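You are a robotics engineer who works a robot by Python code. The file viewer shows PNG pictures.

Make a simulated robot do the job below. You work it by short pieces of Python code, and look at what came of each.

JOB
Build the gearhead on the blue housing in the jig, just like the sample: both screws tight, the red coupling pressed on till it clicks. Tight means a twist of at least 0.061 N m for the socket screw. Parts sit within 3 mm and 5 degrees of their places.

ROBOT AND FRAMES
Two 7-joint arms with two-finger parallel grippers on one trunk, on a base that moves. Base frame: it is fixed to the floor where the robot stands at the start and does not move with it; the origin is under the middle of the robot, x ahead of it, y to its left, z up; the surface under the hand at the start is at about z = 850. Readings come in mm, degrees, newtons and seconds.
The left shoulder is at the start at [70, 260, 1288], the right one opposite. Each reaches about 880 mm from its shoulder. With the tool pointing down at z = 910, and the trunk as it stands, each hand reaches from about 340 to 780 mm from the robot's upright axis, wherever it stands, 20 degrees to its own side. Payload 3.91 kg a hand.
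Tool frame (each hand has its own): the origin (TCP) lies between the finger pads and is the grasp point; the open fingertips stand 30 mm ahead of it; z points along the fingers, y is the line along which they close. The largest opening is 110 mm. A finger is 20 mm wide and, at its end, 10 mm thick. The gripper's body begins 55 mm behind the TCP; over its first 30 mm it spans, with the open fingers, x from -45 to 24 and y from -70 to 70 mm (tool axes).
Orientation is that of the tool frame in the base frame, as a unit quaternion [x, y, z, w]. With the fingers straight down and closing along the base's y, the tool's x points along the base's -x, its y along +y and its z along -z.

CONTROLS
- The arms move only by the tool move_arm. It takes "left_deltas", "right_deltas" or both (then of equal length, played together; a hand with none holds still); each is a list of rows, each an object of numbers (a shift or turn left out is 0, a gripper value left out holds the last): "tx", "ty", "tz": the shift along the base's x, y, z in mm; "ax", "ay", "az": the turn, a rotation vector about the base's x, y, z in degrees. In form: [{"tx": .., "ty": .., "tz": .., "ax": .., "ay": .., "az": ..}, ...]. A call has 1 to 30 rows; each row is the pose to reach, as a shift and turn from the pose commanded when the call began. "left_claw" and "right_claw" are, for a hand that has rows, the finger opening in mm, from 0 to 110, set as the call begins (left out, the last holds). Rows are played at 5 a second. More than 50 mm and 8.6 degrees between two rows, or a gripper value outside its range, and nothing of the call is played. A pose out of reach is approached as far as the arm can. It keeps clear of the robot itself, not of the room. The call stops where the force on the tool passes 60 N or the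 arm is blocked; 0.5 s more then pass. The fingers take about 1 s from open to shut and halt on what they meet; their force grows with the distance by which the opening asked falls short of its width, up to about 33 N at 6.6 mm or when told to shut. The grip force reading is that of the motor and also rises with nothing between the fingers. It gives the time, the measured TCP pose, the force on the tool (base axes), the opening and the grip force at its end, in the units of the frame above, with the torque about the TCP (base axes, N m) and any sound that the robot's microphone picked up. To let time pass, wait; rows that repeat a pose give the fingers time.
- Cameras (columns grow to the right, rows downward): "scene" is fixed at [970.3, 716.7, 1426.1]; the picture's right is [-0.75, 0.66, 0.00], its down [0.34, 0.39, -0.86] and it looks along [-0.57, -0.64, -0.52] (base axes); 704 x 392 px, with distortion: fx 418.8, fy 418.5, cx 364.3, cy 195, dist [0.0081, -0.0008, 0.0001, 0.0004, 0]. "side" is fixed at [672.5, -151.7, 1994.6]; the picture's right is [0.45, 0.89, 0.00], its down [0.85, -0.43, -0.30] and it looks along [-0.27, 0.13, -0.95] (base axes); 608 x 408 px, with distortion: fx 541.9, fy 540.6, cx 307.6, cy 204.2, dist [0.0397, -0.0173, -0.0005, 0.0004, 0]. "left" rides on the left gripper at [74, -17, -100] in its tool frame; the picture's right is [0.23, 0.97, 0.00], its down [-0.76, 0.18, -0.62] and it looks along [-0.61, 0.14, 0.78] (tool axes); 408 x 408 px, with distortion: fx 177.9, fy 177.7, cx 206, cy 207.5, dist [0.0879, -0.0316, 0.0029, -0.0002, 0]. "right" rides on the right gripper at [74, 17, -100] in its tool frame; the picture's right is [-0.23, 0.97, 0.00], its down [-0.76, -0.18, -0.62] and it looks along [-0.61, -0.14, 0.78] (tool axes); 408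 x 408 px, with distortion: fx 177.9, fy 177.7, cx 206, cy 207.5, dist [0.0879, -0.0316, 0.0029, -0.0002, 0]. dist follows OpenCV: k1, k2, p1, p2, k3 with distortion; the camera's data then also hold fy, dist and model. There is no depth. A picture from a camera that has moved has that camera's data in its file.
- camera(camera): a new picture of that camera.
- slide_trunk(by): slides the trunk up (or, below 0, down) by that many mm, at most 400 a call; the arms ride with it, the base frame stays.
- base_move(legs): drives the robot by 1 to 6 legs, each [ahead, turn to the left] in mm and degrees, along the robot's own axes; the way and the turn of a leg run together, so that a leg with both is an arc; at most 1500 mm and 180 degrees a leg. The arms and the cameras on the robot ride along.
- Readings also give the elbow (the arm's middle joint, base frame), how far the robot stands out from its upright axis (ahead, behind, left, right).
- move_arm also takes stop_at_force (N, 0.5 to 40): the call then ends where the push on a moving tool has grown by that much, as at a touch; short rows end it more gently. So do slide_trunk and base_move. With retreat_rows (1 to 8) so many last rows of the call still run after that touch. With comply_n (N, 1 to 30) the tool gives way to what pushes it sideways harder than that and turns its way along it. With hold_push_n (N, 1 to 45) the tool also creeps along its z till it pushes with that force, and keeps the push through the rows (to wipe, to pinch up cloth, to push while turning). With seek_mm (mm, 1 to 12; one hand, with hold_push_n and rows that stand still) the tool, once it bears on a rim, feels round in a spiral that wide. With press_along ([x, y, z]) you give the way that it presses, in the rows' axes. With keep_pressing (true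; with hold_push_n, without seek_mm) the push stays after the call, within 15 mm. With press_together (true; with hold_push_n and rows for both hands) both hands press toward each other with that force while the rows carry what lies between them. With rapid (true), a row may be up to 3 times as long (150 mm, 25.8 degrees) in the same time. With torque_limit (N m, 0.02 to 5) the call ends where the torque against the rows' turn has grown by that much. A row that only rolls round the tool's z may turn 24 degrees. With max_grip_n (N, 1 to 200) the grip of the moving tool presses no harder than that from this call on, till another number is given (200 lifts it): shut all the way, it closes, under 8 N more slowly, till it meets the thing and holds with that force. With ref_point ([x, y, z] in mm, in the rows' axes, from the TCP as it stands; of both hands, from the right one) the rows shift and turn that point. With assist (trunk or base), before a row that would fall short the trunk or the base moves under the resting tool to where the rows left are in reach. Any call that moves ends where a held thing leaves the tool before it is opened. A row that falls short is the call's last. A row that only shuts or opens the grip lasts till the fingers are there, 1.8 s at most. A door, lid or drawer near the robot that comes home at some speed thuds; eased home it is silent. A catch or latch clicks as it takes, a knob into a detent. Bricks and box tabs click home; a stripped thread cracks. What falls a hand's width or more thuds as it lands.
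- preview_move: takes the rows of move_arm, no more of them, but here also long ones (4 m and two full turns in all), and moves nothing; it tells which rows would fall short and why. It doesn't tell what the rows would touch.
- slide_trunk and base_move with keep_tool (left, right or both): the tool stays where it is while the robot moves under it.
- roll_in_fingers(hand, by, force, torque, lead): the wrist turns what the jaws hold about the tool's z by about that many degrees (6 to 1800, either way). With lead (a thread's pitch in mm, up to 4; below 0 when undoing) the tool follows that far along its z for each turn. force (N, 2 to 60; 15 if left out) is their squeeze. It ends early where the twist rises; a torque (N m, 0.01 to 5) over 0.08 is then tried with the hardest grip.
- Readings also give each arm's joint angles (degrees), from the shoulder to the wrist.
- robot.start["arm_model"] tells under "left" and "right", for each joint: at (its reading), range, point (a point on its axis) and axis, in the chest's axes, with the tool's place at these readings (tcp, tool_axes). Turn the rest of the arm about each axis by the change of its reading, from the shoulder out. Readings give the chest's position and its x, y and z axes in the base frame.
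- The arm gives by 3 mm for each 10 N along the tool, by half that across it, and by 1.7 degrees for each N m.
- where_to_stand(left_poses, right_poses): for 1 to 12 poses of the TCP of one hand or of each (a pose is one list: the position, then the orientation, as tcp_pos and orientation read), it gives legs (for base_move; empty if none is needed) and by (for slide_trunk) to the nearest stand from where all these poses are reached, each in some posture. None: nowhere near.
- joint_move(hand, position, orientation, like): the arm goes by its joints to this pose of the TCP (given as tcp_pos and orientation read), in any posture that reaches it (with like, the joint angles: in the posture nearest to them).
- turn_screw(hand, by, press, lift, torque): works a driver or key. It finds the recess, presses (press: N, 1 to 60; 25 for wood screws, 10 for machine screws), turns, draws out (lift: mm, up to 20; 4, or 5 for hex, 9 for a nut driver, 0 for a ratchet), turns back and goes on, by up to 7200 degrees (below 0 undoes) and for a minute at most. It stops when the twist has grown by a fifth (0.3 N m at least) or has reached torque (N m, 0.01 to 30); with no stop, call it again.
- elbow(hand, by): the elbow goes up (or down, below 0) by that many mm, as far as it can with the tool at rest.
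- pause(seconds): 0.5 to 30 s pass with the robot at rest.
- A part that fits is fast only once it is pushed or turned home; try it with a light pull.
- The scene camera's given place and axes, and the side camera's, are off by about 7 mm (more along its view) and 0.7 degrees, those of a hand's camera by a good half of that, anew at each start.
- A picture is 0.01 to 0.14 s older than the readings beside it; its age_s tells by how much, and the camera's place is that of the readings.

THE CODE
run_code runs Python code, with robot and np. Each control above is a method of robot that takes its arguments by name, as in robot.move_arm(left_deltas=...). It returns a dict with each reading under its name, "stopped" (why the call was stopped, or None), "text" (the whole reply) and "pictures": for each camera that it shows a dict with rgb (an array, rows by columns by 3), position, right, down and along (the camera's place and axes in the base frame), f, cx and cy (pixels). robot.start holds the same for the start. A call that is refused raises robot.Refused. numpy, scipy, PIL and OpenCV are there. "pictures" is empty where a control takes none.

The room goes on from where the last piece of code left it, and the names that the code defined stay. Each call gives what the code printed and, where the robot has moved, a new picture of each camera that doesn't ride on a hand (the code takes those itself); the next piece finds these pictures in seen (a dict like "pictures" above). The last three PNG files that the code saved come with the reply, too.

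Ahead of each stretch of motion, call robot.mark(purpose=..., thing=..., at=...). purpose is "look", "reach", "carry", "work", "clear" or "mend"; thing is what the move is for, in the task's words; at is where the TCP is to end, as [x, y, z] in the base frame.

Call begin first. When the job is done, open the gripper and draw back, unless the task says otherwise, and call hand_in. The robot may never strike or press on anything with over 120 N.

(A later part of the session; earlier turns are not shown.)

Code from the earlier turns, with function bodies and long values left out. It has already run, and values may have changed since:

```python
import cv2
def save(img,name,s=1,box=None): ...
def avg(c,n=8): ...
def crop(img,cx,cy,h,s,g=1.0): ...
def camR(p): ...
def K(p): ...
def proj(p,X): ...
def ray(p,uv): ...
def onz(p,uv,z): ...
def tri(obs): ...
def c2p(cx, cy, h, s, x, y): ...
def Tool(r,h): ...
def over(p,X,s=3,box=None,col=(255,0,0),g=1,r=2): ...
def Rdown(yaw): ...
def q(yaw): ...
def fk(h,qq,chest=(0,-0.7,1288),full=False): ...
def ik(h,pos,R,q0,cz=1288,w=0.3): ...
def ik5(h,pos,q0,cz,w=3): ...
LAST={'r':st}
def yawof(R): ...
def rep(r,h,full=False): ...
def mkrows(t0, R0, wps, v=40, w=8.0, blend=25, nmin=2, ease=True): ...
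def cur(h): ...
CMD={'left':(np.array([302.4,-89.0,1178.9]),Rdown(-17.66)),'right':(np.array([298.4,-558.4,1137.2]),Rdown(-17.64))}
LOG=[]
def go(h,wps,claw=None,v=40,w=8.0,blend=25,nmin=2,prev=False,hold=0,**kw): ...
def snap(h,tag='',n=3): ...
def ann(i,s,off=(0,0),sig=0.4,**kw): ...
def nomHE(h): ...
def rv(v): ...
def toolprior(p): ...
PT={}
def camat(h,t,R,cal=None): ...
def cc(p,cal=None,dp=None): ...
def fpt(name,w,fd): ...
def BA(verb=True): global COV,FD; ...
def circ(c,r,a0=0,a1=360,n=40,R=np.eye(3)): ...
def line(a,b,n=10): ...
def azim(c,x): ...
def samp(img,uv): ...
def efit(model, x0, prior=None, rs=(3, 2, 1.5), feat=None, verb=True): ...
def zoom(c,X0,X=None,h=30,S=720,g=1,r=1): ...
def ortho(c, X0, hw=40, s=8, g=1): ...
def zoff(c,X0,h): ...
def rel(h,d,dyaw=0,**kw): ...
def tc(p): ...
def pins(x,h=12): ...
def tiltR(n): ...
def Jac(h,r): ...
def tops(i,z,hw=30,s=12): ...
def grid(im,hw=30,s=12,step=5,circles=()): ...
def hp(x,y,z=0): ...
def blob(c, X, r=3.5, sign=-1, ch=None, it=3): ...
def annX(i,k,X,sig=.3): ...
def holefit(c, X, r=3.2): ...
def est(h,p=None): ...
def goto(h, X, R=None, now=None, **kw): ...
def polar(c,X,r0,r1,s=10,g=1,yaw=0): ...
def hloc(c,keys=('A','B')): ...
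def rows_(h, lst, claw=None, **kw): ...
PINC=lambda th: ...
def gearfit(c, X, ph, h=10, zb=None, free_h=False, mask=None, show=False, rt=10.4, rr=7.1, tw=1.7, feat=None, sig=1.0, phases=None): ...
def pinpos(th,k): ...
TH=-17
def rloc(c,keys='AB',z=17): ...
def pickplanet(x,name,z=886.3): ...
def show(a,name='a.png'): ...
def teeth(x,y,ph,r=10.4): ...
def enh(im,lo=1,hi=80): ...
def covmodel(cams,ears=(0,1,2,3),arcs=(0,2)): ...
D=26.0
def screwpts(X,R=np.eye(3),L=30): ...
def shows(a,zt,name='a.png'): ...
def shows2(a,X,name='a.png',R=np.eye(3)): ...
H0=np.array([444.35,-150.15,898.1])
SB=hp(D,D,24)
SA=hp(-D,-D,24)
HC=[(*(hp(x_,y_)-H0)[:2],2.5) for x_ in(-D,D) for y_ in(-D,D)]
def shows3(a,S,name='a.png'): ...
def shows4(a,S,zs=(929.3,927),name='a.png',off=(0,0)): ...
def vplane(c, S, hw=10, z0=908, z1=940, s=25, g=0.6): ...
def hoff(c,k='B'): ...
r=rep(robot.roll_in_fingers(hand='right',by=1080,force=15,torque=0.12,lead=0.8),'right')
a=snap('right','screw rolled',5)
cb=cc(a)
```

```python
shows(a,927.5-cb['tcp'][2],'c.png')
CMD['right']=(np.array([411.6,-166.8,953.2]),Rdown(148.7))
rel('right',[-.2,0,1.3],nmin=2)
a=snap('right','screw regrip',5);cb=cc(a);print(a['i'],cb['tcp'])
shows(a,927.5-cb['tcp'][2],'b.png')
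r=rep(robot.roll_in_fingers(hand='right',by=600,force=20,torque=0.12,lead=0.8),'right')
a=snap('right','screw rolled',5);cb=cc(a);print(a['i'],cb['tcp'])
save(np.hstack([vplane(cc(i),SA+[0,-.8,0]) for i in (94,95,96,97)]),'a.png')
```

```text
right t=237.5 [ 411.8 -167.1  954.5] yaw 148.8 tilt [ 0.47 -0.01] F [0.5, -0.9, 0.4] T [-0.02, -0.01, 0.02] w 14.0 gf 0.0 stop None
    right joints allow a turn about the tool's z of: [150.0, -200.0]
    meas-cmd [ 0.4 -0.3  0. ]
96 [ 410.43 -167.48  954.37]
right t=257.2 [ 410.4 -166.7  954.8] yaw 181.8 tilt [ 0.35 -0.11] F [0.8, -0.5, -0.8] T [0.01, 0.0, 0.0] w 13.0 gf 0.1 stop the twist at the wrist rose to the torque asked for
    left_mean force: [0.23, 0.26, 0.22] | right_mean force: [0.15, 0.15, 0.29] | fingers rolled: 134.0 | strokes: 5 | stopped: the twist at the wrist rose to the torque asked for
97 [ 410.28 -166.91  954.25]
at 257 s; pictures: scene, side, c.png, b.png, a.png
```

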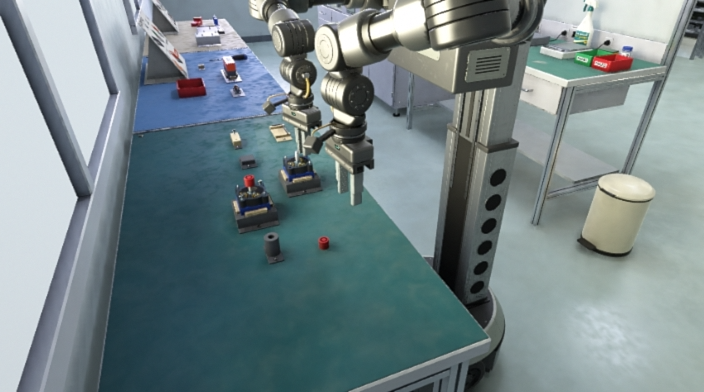

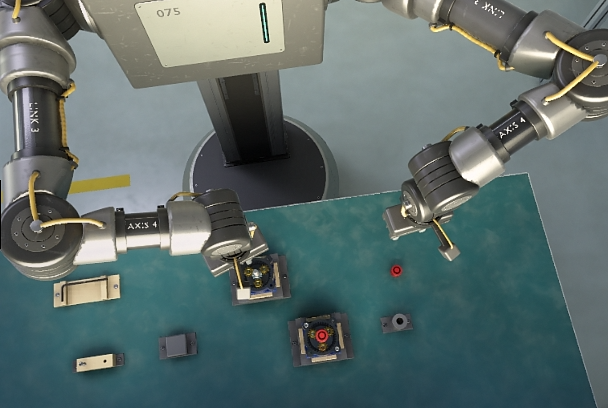

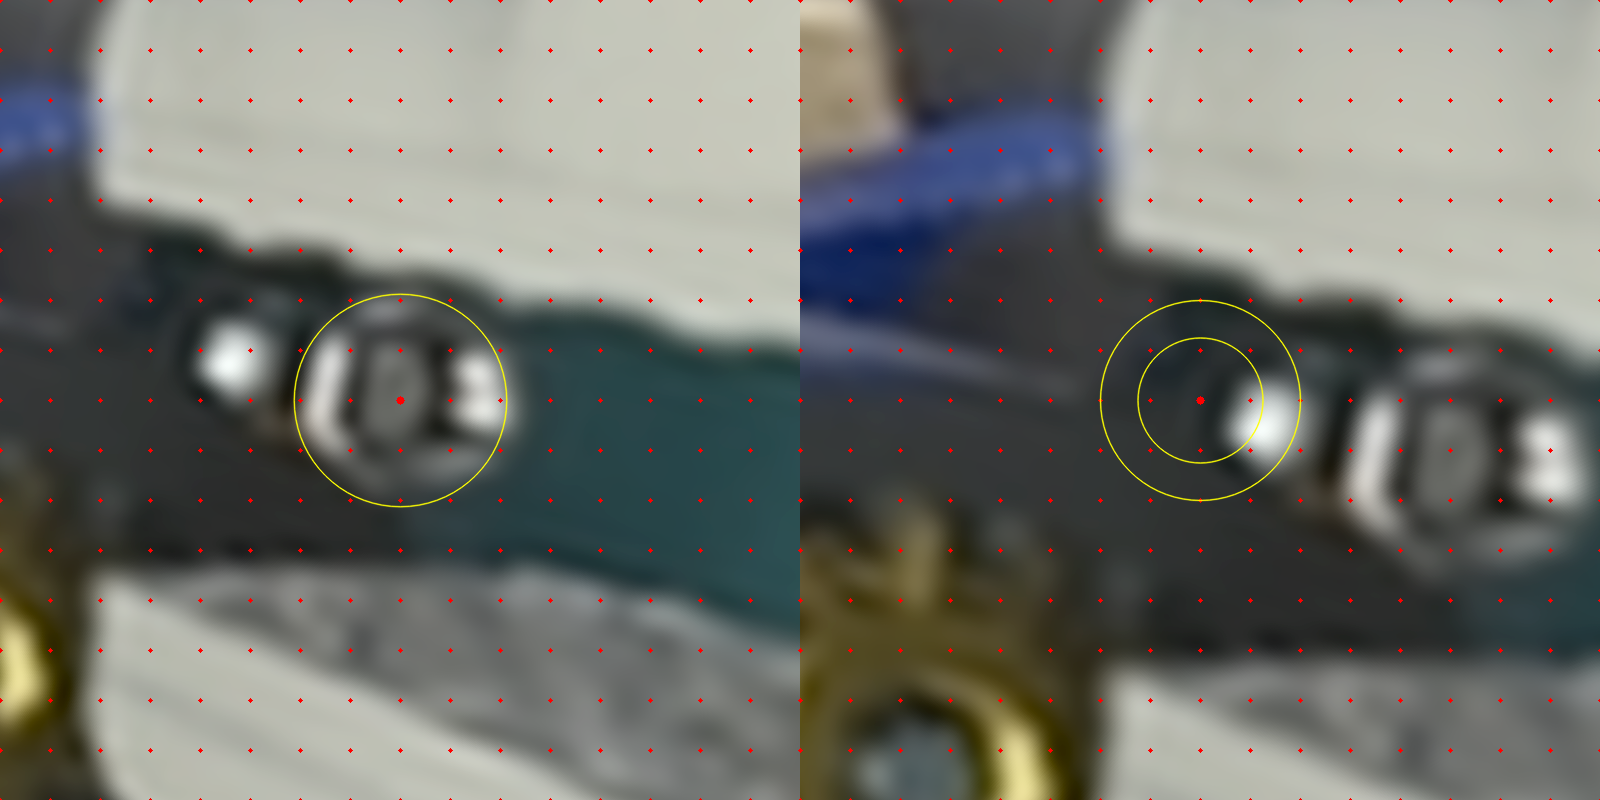

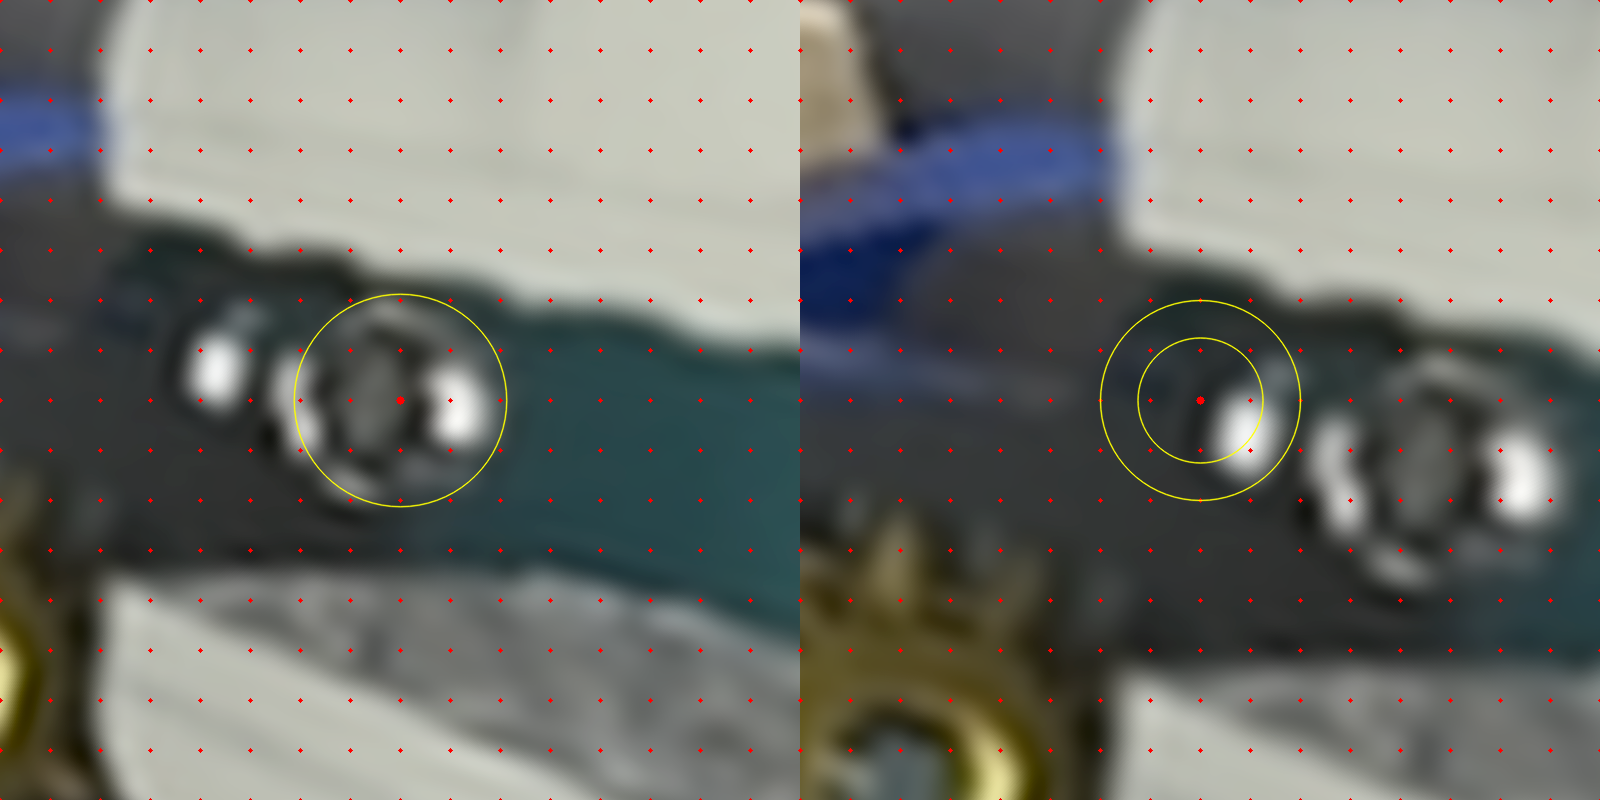

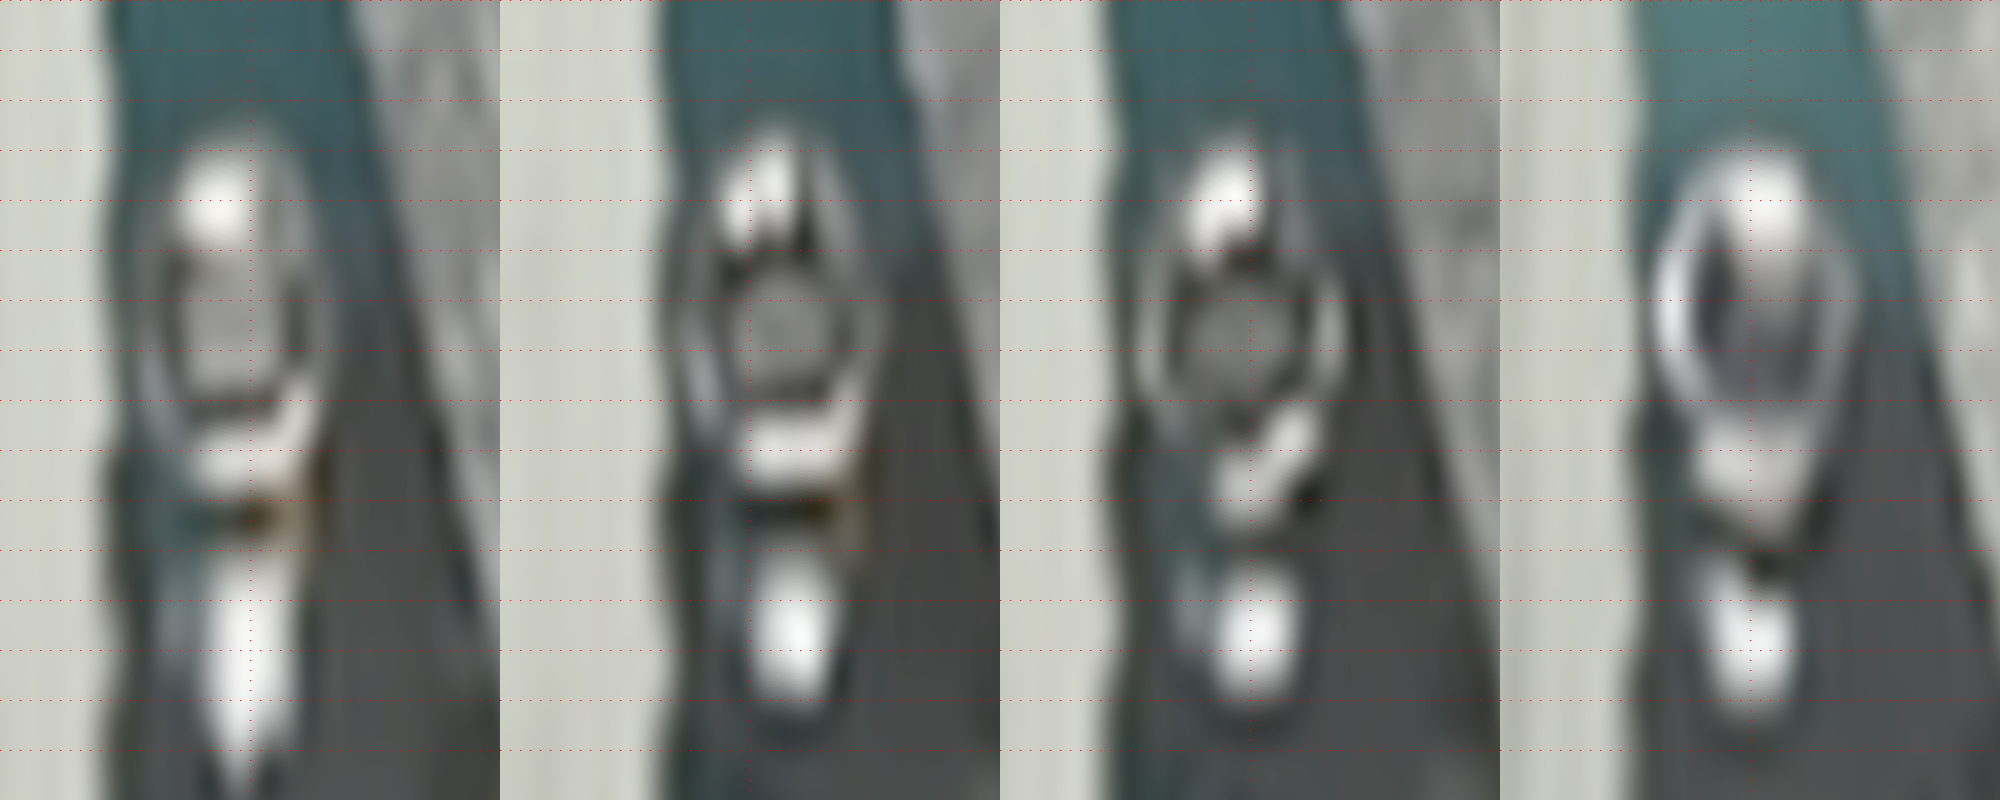

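```python
shows(a,927.3-cb['tcp'][2],'b.png')
CMD['right']=(np.array([410.5,-166.9,954.3]),Rdown(181.8))
r=rel('right',[0,0,0],claw=0,nmin=1,hold=2,max_grip_n=33)
r=rows_('right',[(0,0,0,-k*0.8) for k in range(1,13)],torque_limit=0.1)
T=[r['right_wrist_torque'][2]]
for k in range(3):
    r=rep(robot.pause(seconds=0.5),'right');T.append(r['right_wrist_torque'][2])
print(T)
```

```text
right t=258.6 [ 410.  -167.1  954.7] yaw 181.9 tilt [0.34 0.01] F [0.4, 0.9, -0.1] T [0.05, -0.01, -0.01] w 6.3 gf 32.7 stop None
    left_mean force: [0.28, 0.07, -0.18] | right_mean force: [-0.26, 0.22, 0.04] | right joints allow a turn about the tool's z of: [180.0, -170.0]
    meas-cmd [-0.5 -0.2  0.4]
right t=259.5 [ 410.  -166.8  954.7] yaw 181.0 tilt [0.23 0.12] F [-0.4, 0.9, -0.8] T [-0.01, 0.02, 0.02] w 6.3 gf 33.0 stop stopped in row 3 (right hand): the torque grew by the amount asked; the commanded pose is now the measured one
    right joints allow a turn about the tool's z of: [180.0, -170.0] | stopped in row 3 (right hand): the torque grew by the amount asked; the commanded pose is now the measured one
    meas-cmd [0. 0. 0.]
right t=260.0 [ 410.  -166.8  954.7] yaw 181.0 tilt [0.23 0.  ] F [-0.6, -0.6, 0.2] T [-0.01, -0.01, 0.02] w 6.3 gf 32.5 stop None
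    left_mean force: [0.46, -0.18, -0.11] | right_mean force: [-0.53, 0.12, 0.72]
right t=260.5 [ 410.  -166.8  954.7] yaw 181.1 tilt [0.23 0.  ] F [-0.8, 0.3, 0.7] T [-0.03, 0.0, 0.06] w 6.3 gf 32.9 stop None
    left_mean force: [0.39, -0.54, -0.07] | right_mean force: [-0.45, 0.19, 0.36]
right t=261.0 [ 410.  -166.8  954.7] yaw 181.1 tilt [0.23 0.  ] F [-0.2, -0.2, 0.3] T [-0.02, -0.02, 0.0] w 6.3 gf 33.2 stop None
    left_mean force: [-0.06, 0.05, 0.22] | right_mean force: [-0.66, 0.26, 0.44]
[0.02, 0.02, 0.06, 0.0]
at 261 s; pictures: scene, side, b.png
```

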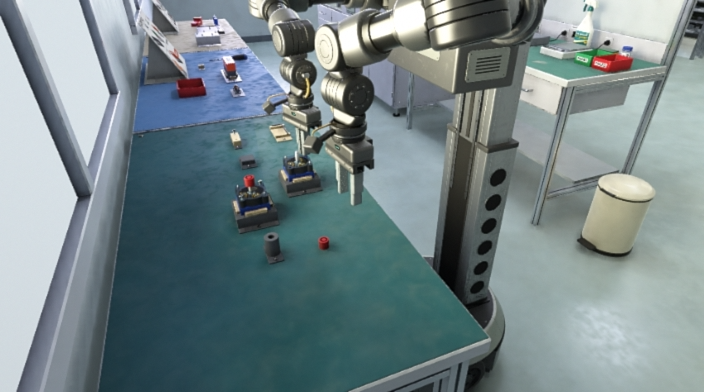

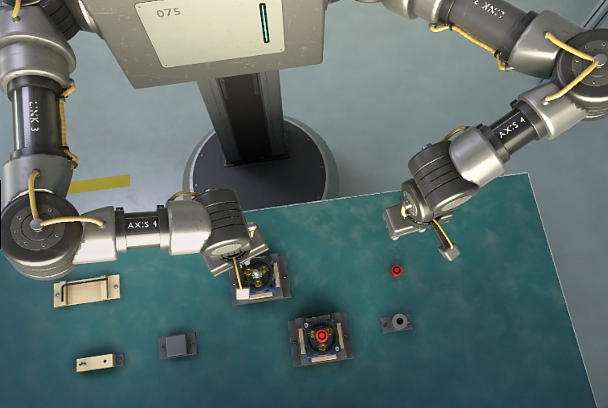

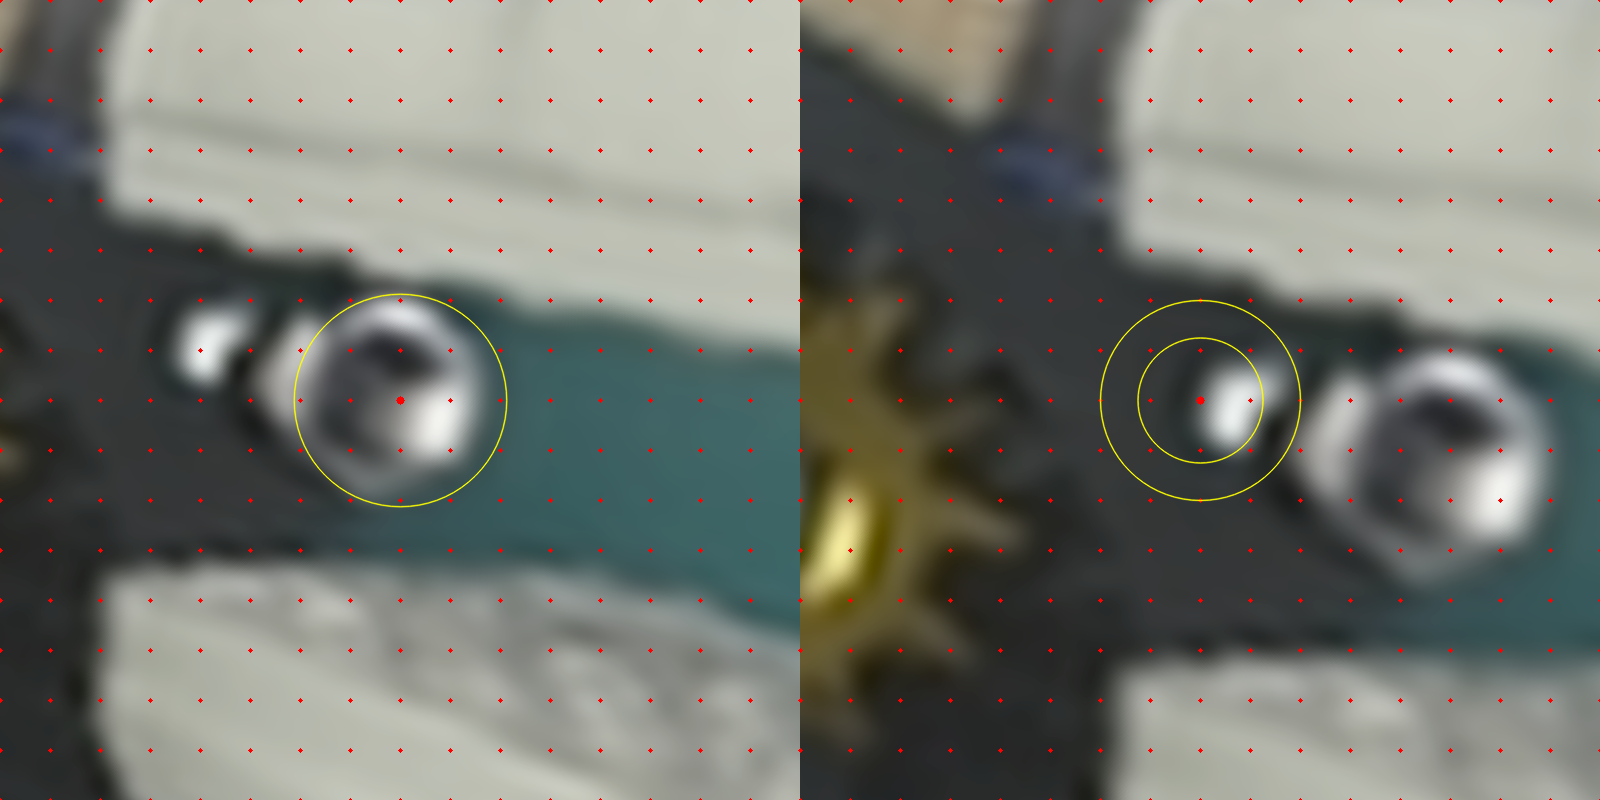

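```python
r=rows_('right',[(0,0,0,-k*0.8) for k in range(1,11)],torque_limit=0.16)
```

```text
right t=264.6 [ 410.  -166.7  954.7] yaw 173.7 tilt [ 0.34 -0.02] F [-0.3, 0.0, 0.2] T [-0.01, 0.01, 0.1] w 6.3 gf 32.9 stop None
    right joints allow a turn about the tool's z of: [170.0, -180.0]
    meas-cmd [0.  0.1 0. ]
at 265 s; pictures: scene, side
```

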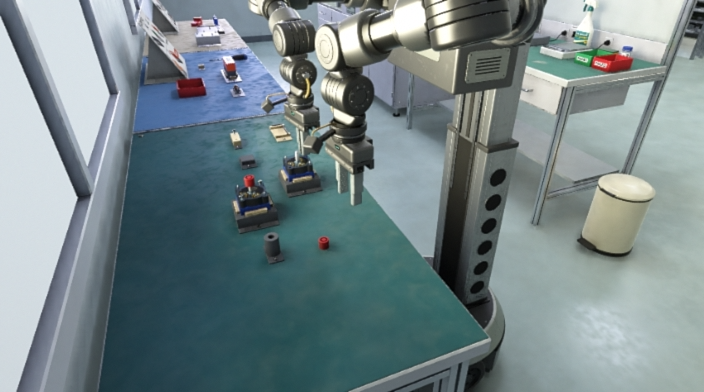

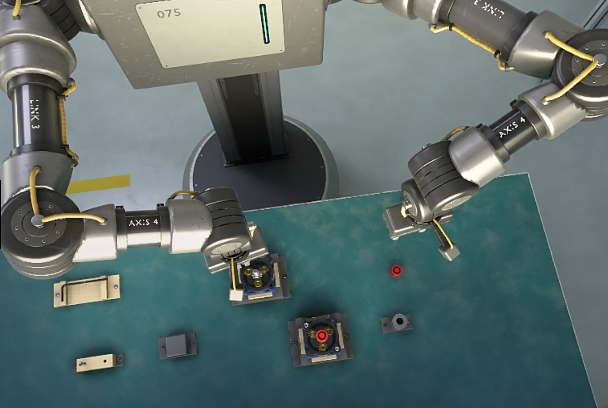

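```python
T=[r['right_wrist_torque'][2]]
for k in range(4):
    r=robot.pause(seconds=0.5);LAST['r']=r;T.append(r['right_wrist_torque'][2])
print(T,np.mean(T),yawof(cur('right')[1]))
z=[l[2]['right_wrist_torque'][2] for l in LOG[:-3]];print('idle torque mean/sd',np.mean(z),np.std(z),np.mean(z[-8:]))
```

```text
[0.1, 0.1, 0.07, 0.02, 0.06] 0.07 173.57669070816428
idle torque mean/sd -0.001012658227848101 0.021792748573830217 0.008749999999999999
at 267 s; pictures: scene, side
```

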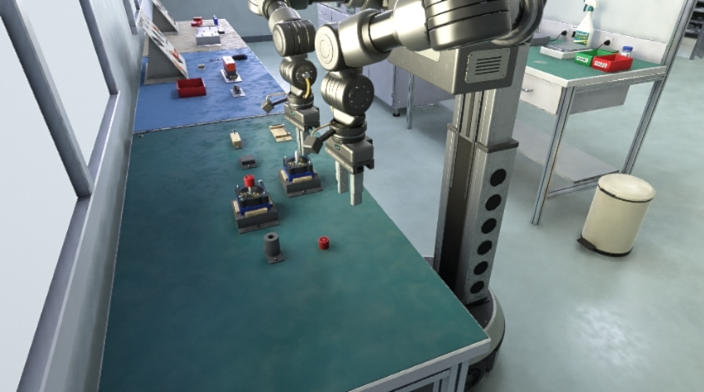

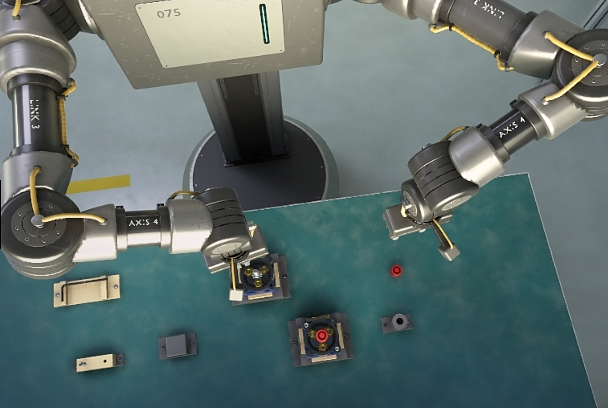

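```python
a0=snap('right','before twist',5)
r=rows_('right',[(0,0,0,-k*2) for k in range(1,15)],torque_limit=0.16)
T=[r['right_wrist_torque'][2]]
for k in range(3):
    r=robot.pause(seconds=0.5);LAST['r']=r;T.append(r['right_wrist_torque'][2])
print(T,np.mean(T))
a=snap('right','after twist',5)
save(np.hstack([grid(ortho(cc(p),[SA[0],SA[1]-.6,927.3],10,30,.6),10,30,2) for p in (97,a0,a)]),'a.png')
```

```text
right t=270.1 [ 409.9 -166.3  954.6] yaw 145.3 tilt [ 0.55 -0.17] F [2.6, 0.6, -0.4] T [-0.06, -0.05, 0.09] w 6.9 gf 32.9 stop None
    right joints allow a turn about the tool's z of: [140.0, -210.0]
    meas-cmd [-0.1  0.5 -0.1]
[0.09, 0.01, 0.01, 0.02] 0.032499999999999994
at 272 s; pictures: scene, side, a.png
```

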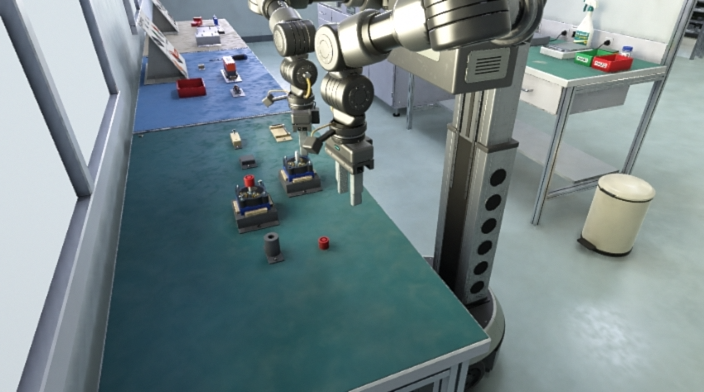

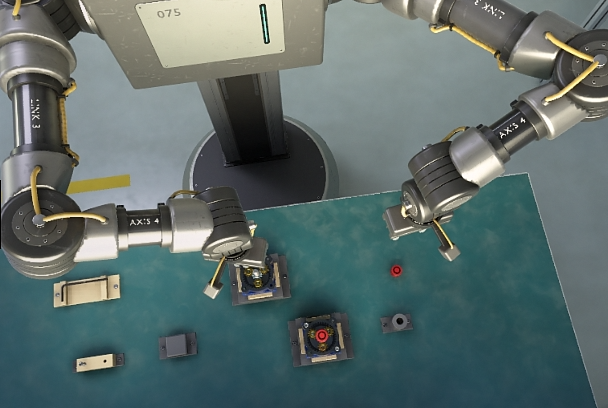

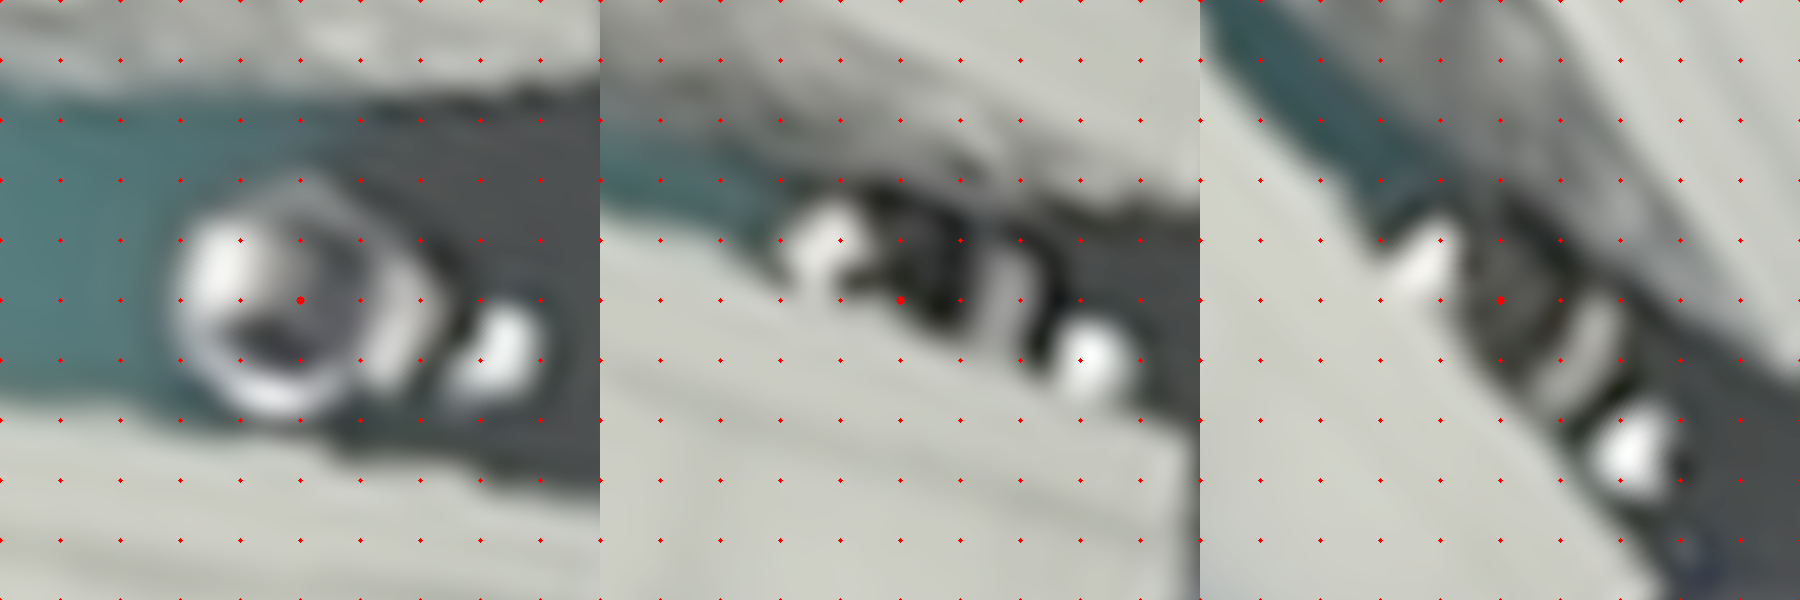

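```python
robot.mark(purpose='clear',thing='first socket screw',at=[410,-167,990])
CMD['right']=(np.array([410.0,-166.8,954.7]),Rdown(145.2))
rel('right',[0,0,0],claw=22,nmin=1,hold=1)
b=snap('right','screw A done',5);print(b['i'],cc(b)['tcp'])
rel('right',[0,0,32],v=25)
robot.mark(purpose='reach',thing='second socket screw',at=[445.2,-530,914.5])
CMD['right']=(CMD['right'][0],rv([0,-.3,0])@CMD['right'][1])
go('right',[([420,-300,985],None),([445.2,-530,960],Rdown(150)),([445.2,-530,928],None)],v=40)
go('right',[([445.4,-529.9,915.5],None)],claw=17,v=4,hold=1)
a=snap('right','screw2 pre',5);cb=cc(a);print(a['i'],cb['tcp'])
shows(a,888.8-cb['tcp'][2])
save(np.hstack([vplane(cc(i),SA+[0,-.6,0]) for i in (97,b['i'])]),'b.png')
```

```text
right t=272.5 [ 410.  -166.8  955. ] yaw 145.1 tilt [ 0.51 -0.28] F [-0.2, -0.3, -0.4] T [0.02, 0.0, -0.03] w 22.0 gf 0.1 stop None
    left_mean force: [0.05, 0.23, 0.03] | right_mean force: [0.71, 0.14, 0.08] | right joints allow a turn about the tool's z of: [140.0, -210.0]
    meas-cmd [0.  0.  0.3]
100 [ 409.86 -166.69  954.76]
right t=273.6 [ 409.9 -164.6  987.1] yaw 145.2 tilt [ 0.51 -0.28] F [-0.1, -0.2, 0.7] T [0.01, 0.05, -0.01] w 22.0 gf 0.1 stop None
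    right joints allow a turn about the tool's z of: [140.0, -210.0]
    meas-cmd [-0.1  2.2  0.4]
right t=276.4 [ 443.7 -530.4  929.3] yaw 150.0 tilt [0.03 0.11] F [-0.2, -0.5, -0.9] T [0.03, -0.01, -0.03] w 22.0 gf 0.0 stop None
    right joints allow a turn about the tool's z of: [220.0, -140.0]
    meas-cmd [-1.5 -0.4  1.3]
right t=277.7 [ 444.8 -531.5  915.4] yaw 150.0 tilt [0.03 0.11] F [0.1, 0.8, 0.1] T [-0.01, 0.0, 0.03] w 16.9 gf 0.0 stop None
    right joints allow a turn about the tool's z of: [220.0, -140.0]
    meas-cmd [-0.6 -1.6 -0.1]
101 [ 444.77 -531.39  914.83]
at 278 s; pictures: scene, side, a.png, b.png
```

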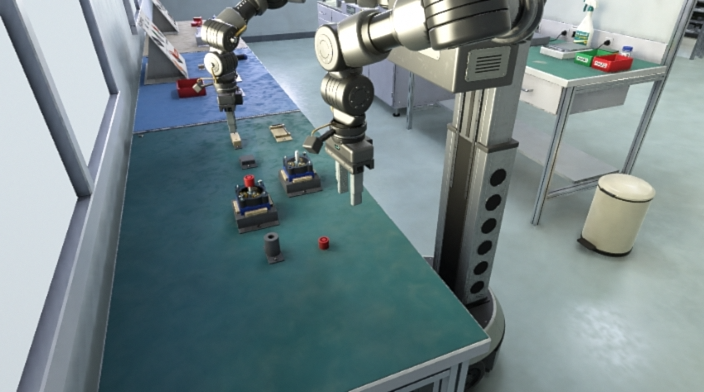

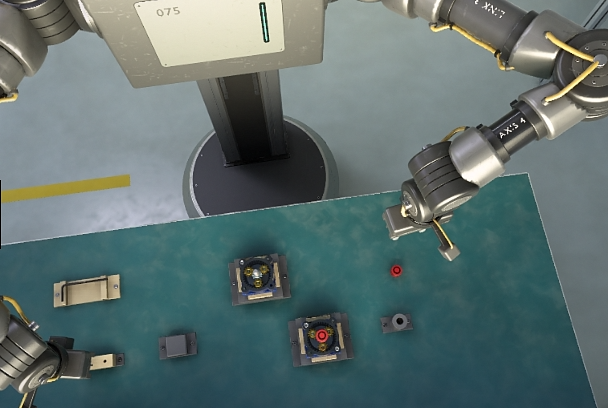

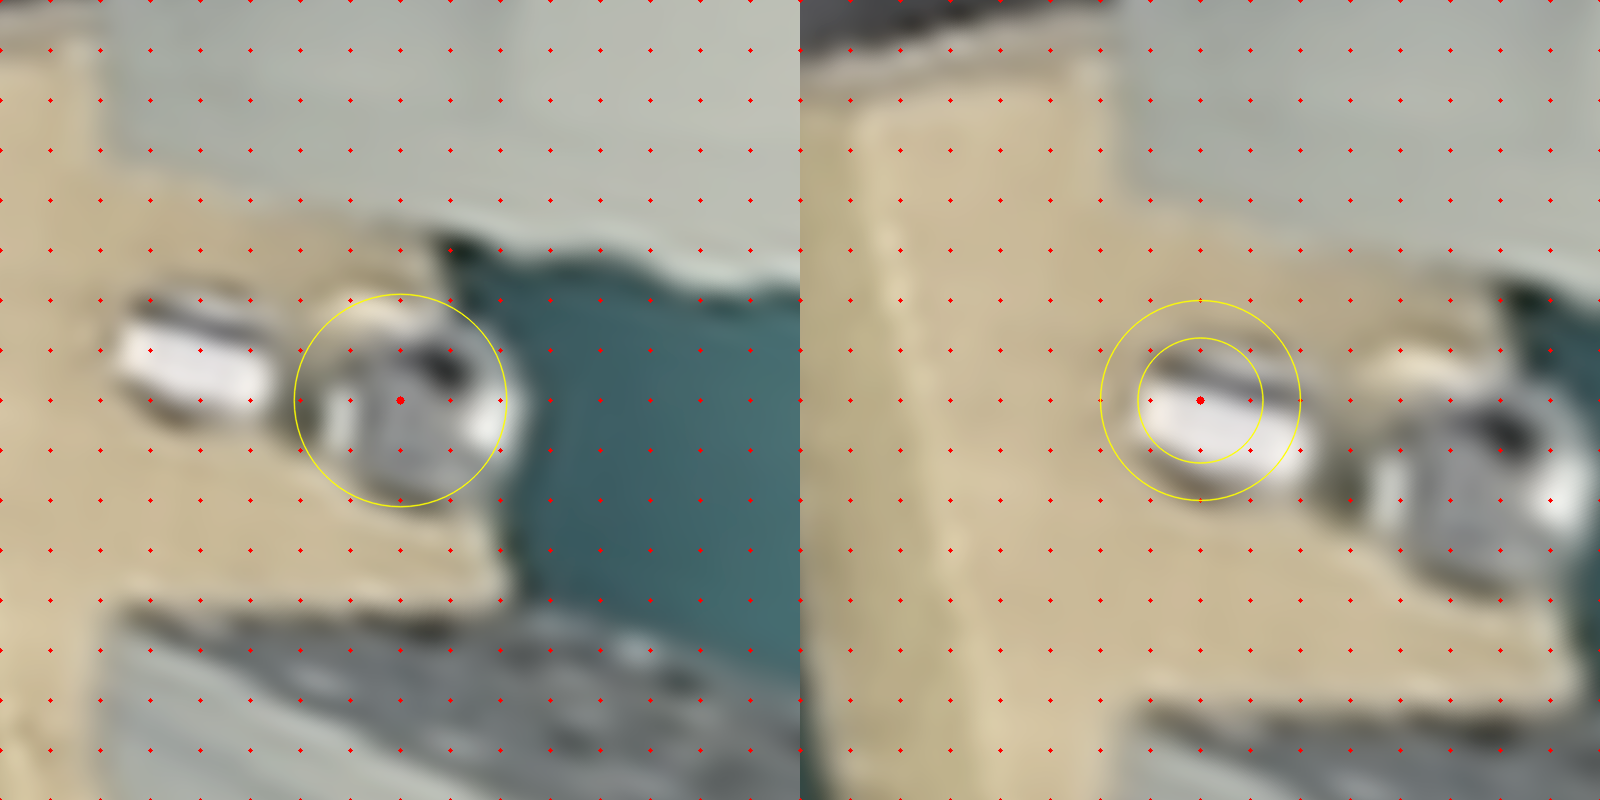

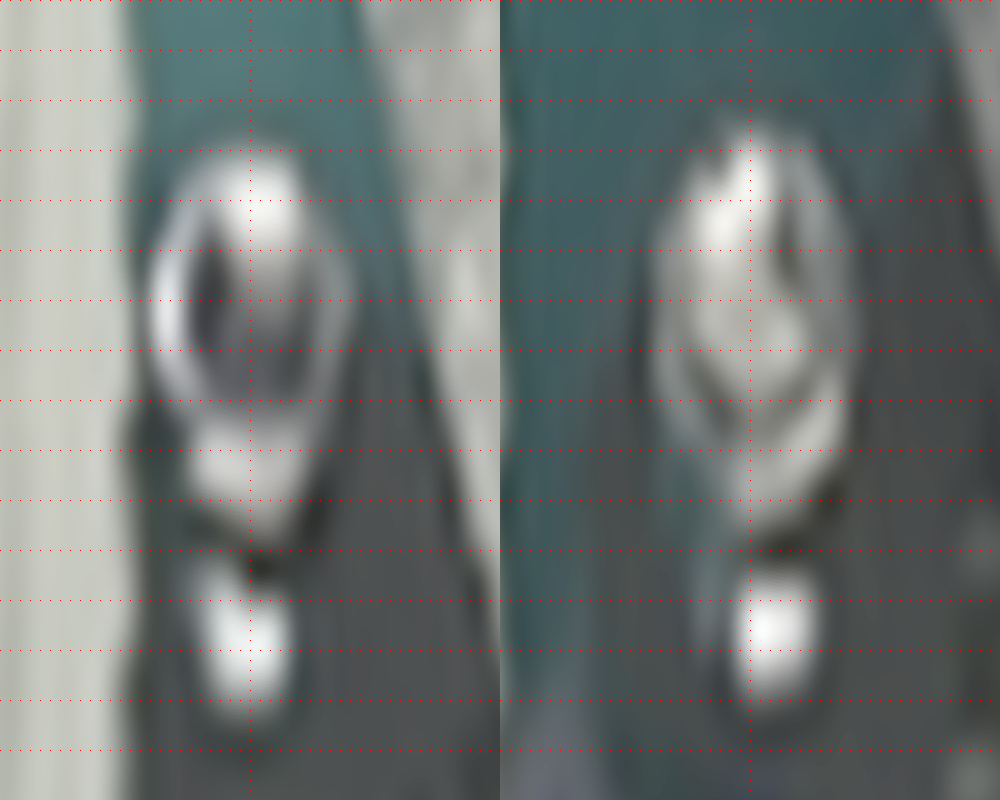

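```python
rel('right',[0.1,0.2,0],claw=0,nmin=1,hold=3,max_grip_n=25)
robot.mark(purpose='carry',thing='second socket screw',at=[SB[0],SB[1],955.5])
t0,R0=CMD['right']
r=rows_('right',[(0,0,z) for z in (1,3,5.5,8,10.5,13,15.5,18,21,25)],comply_n=2)
zt=-25.0
if not r['stopped'] and r['right_grip_width']>5:
    CMD['right']=(t0+[-.3,-.7,24.7],R0);t,R=CMD['right']
    tg=SB-rv([0,0,150])@[0.2,-.3,0]
    go('right',[(t+[0,0,40],None),([tg[0]+5,tg[1]-90,1022],None),([tg[0],tg[1],1018],None),([tg[0],tg[1],996],None)],v=35,blend=12)
    rel('right',[0,0,-8],v=3)
a=snap('right','screw over',5);cb=cc(a);print(a['i'],cb['tcp'],tg)
shows3(a,SB);shows2(a,[.2,-.3,zt],'b.png')
save(grid(ortho(cb,H0+[0,0,19.2],45,10,.7),45,10,10,HC+PINC(TH)),'c.png')
```

```text
right t=279.3 [ 446.8 -530.8  915.9] yaw 150.0 tilt [ 0. -0.] F [-0.1, -0.6, 1.4] T [0.03, -0.01, 0.01] w 7.0 gf 27.4 stop None
    left_mean force: [-0.22, -0.06, 0.31] | right_mean force: [-0.08, -0.52, 0.55] | right joints allow a turn about the tool's z of: [220.0, -140.0]
    meas-cmd [ 1.3 -1.1  0.4]
right t=281.7 [ 446.1 -530.7  941.5] yaw 150.0 tilt [0.03 0.11] F [0.0, -1.2, -0.2] T [0.04, -0.01, 0.0] w 7.0 gf 27.9 stop None
    right joints allow a turn about the tool's z of: [210.0, -140.0]
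    meas-cmd [0. 0. 0.]
right t=285.3 [ 481.7 -134.   995.9] yaw 150.0 tilt [ 0. -0.] F [-0.4, 0.7, 0.2] T [0.02, 0.0, 0.02] w 7.0 gf 27.6 stop None
    right joints allow a turn about the tool's z of: [160.0, -200.0]
    meas-cmd [ 4.42  0.1  -0.1 ]
    !!! CMD may need resync
right t=286.4 [ 479.8 -134.5  988. ] yaw 150.0 tilt [ 0. -0.] F [0.2, 0.1, -0.2] T [-0.03, -0.04, -0.02] w 7.0 gf 28.2 stop None
    right joints allow a turn about the tool's z of: [160.0, -200.0]
    meas-cmd [ 2.52 -0.4   0.  ]
102 [ 478.79 -133.91  987.85] [ 477.28 -134.1   922.1 ]
at 286 s; pictures: scene, side, a.png, b.png, c.png
```

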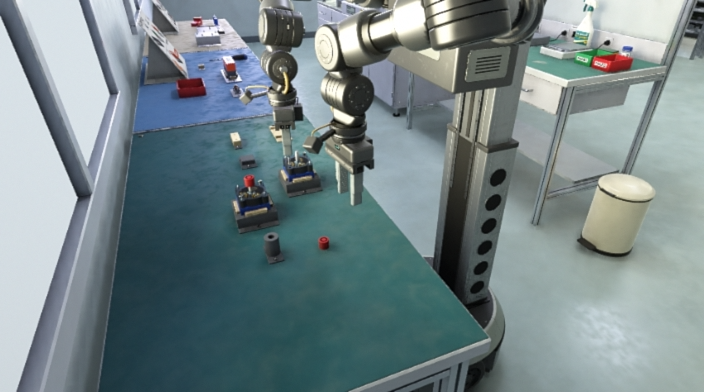

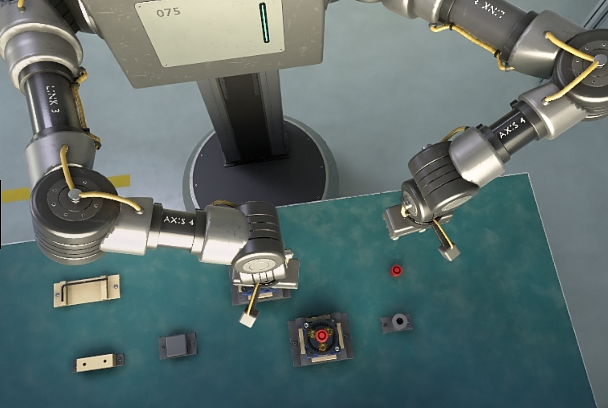

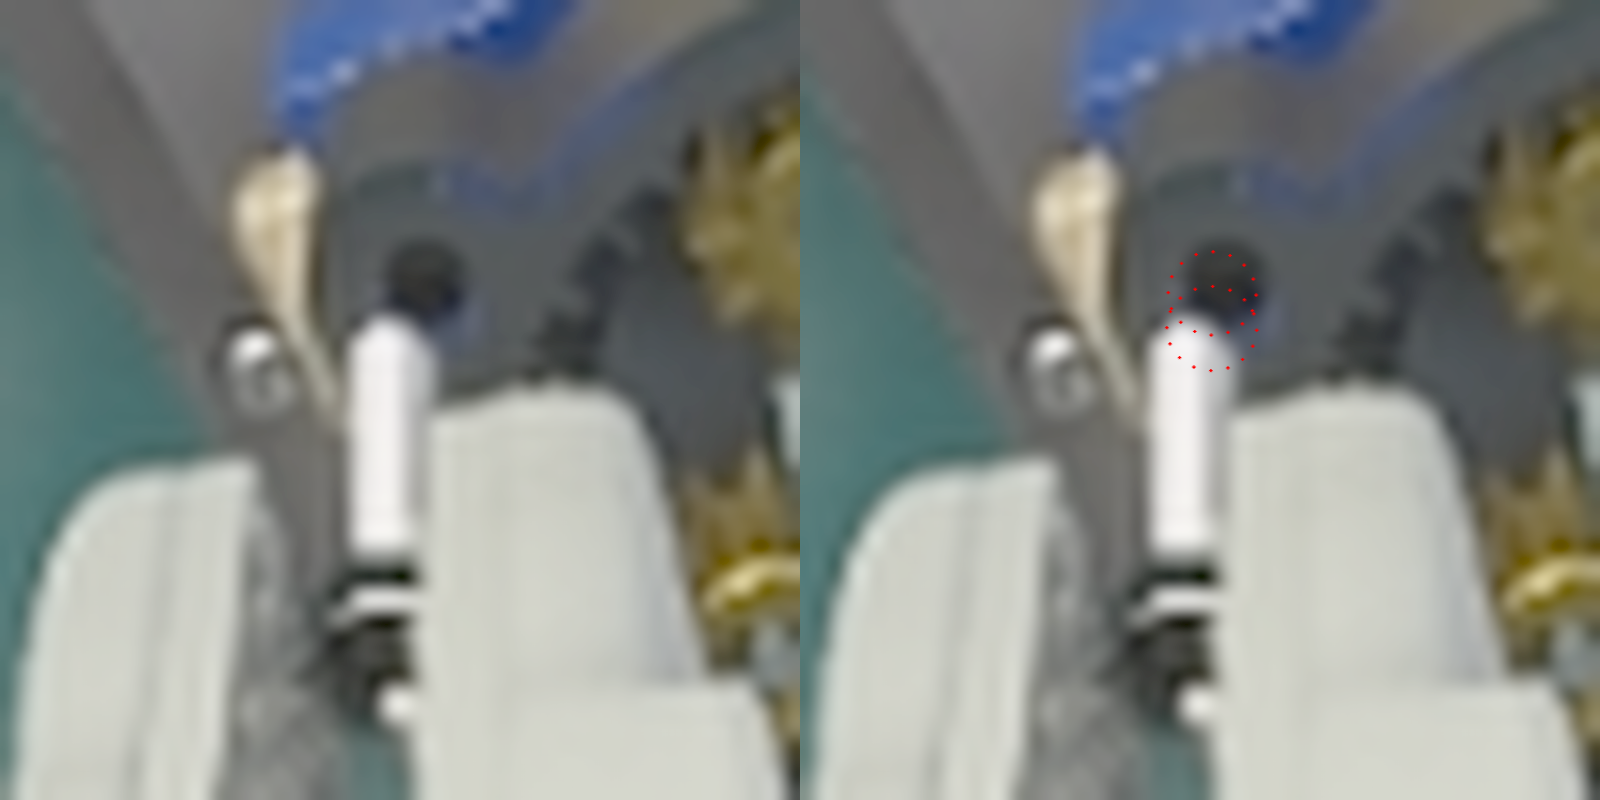

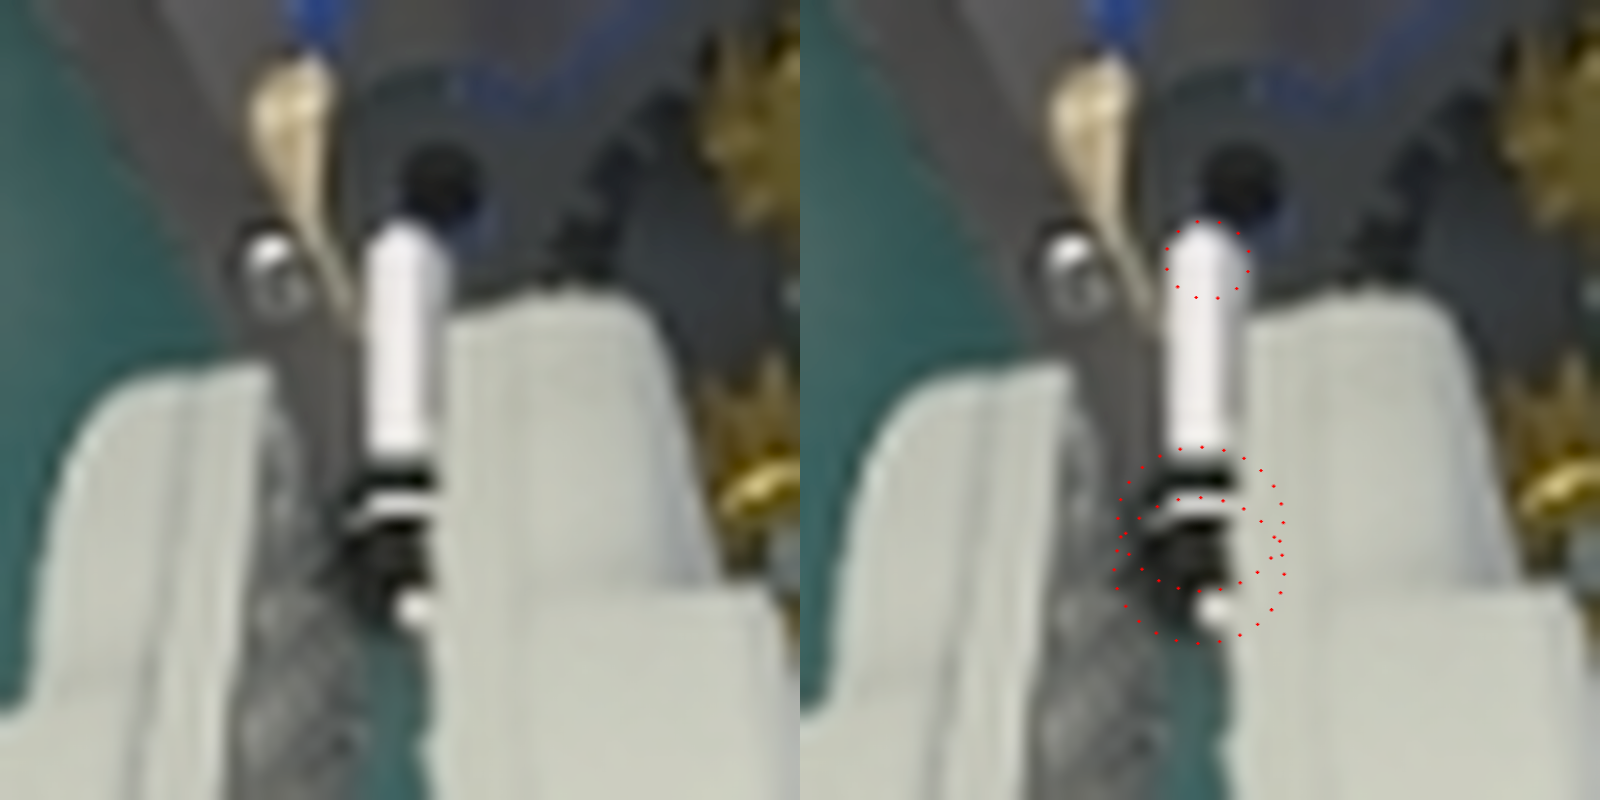

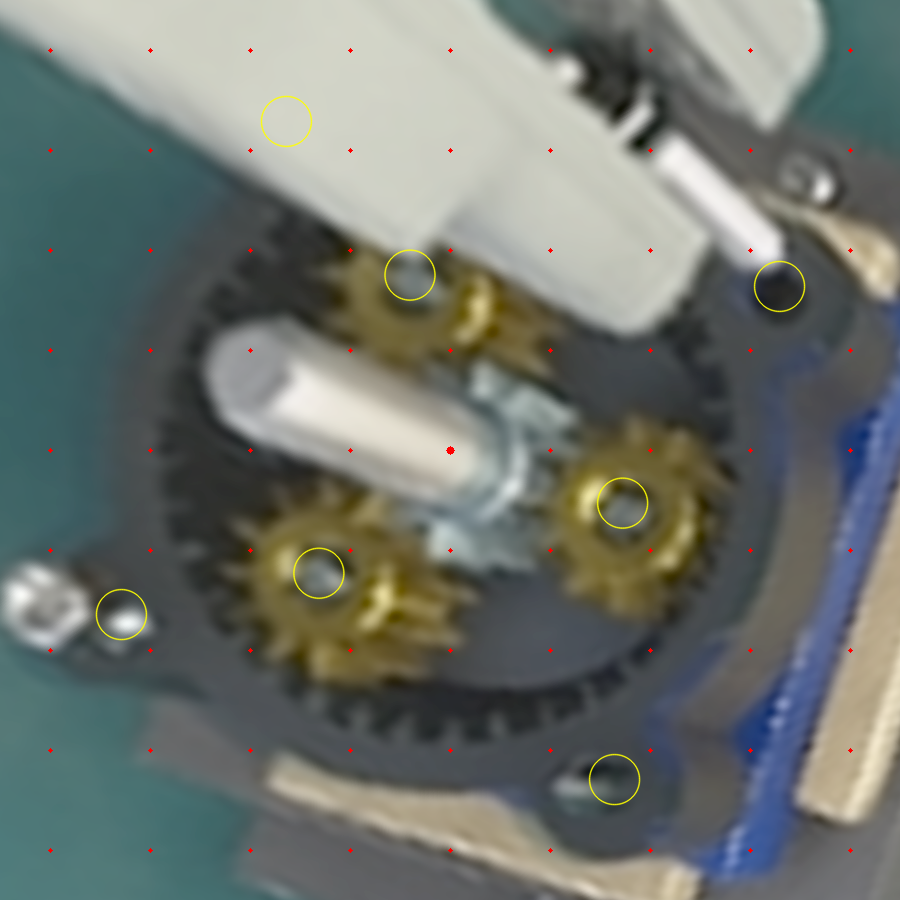

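```python
r=rows_('right',[(-.7,-.4,-.7),(-1.4,-.85,-1.4)],stop_at_force=3)
a=snap('right','screw over',5);cb=cc(a);print(a['i'],cb['tcp'],tg)
save(np.hstack([zoom(tc(p),[0,0,-55],h=20,S=800,g=.6) for p in (90,a)]),'a.png')
```

```text
right t=287.1 [ 476.6 -135.   987.1] yaw 150.0 tilt [0.03 0.11] F [0.0, 0.2, -0.5] T [0.0, 0.01, -0.01] w 7.0 gf 27.4 stop None
    right joints allow a turn about the tool's z of: [160.0, -200.0]
    meas-cmd [ 0.72 -0.05  0.5 ]
103 [ 476.21 -134.46  986.95] [ 477.28 -134.1   922.1 ]
at 287 s; pictures: scene, side, a.png
```

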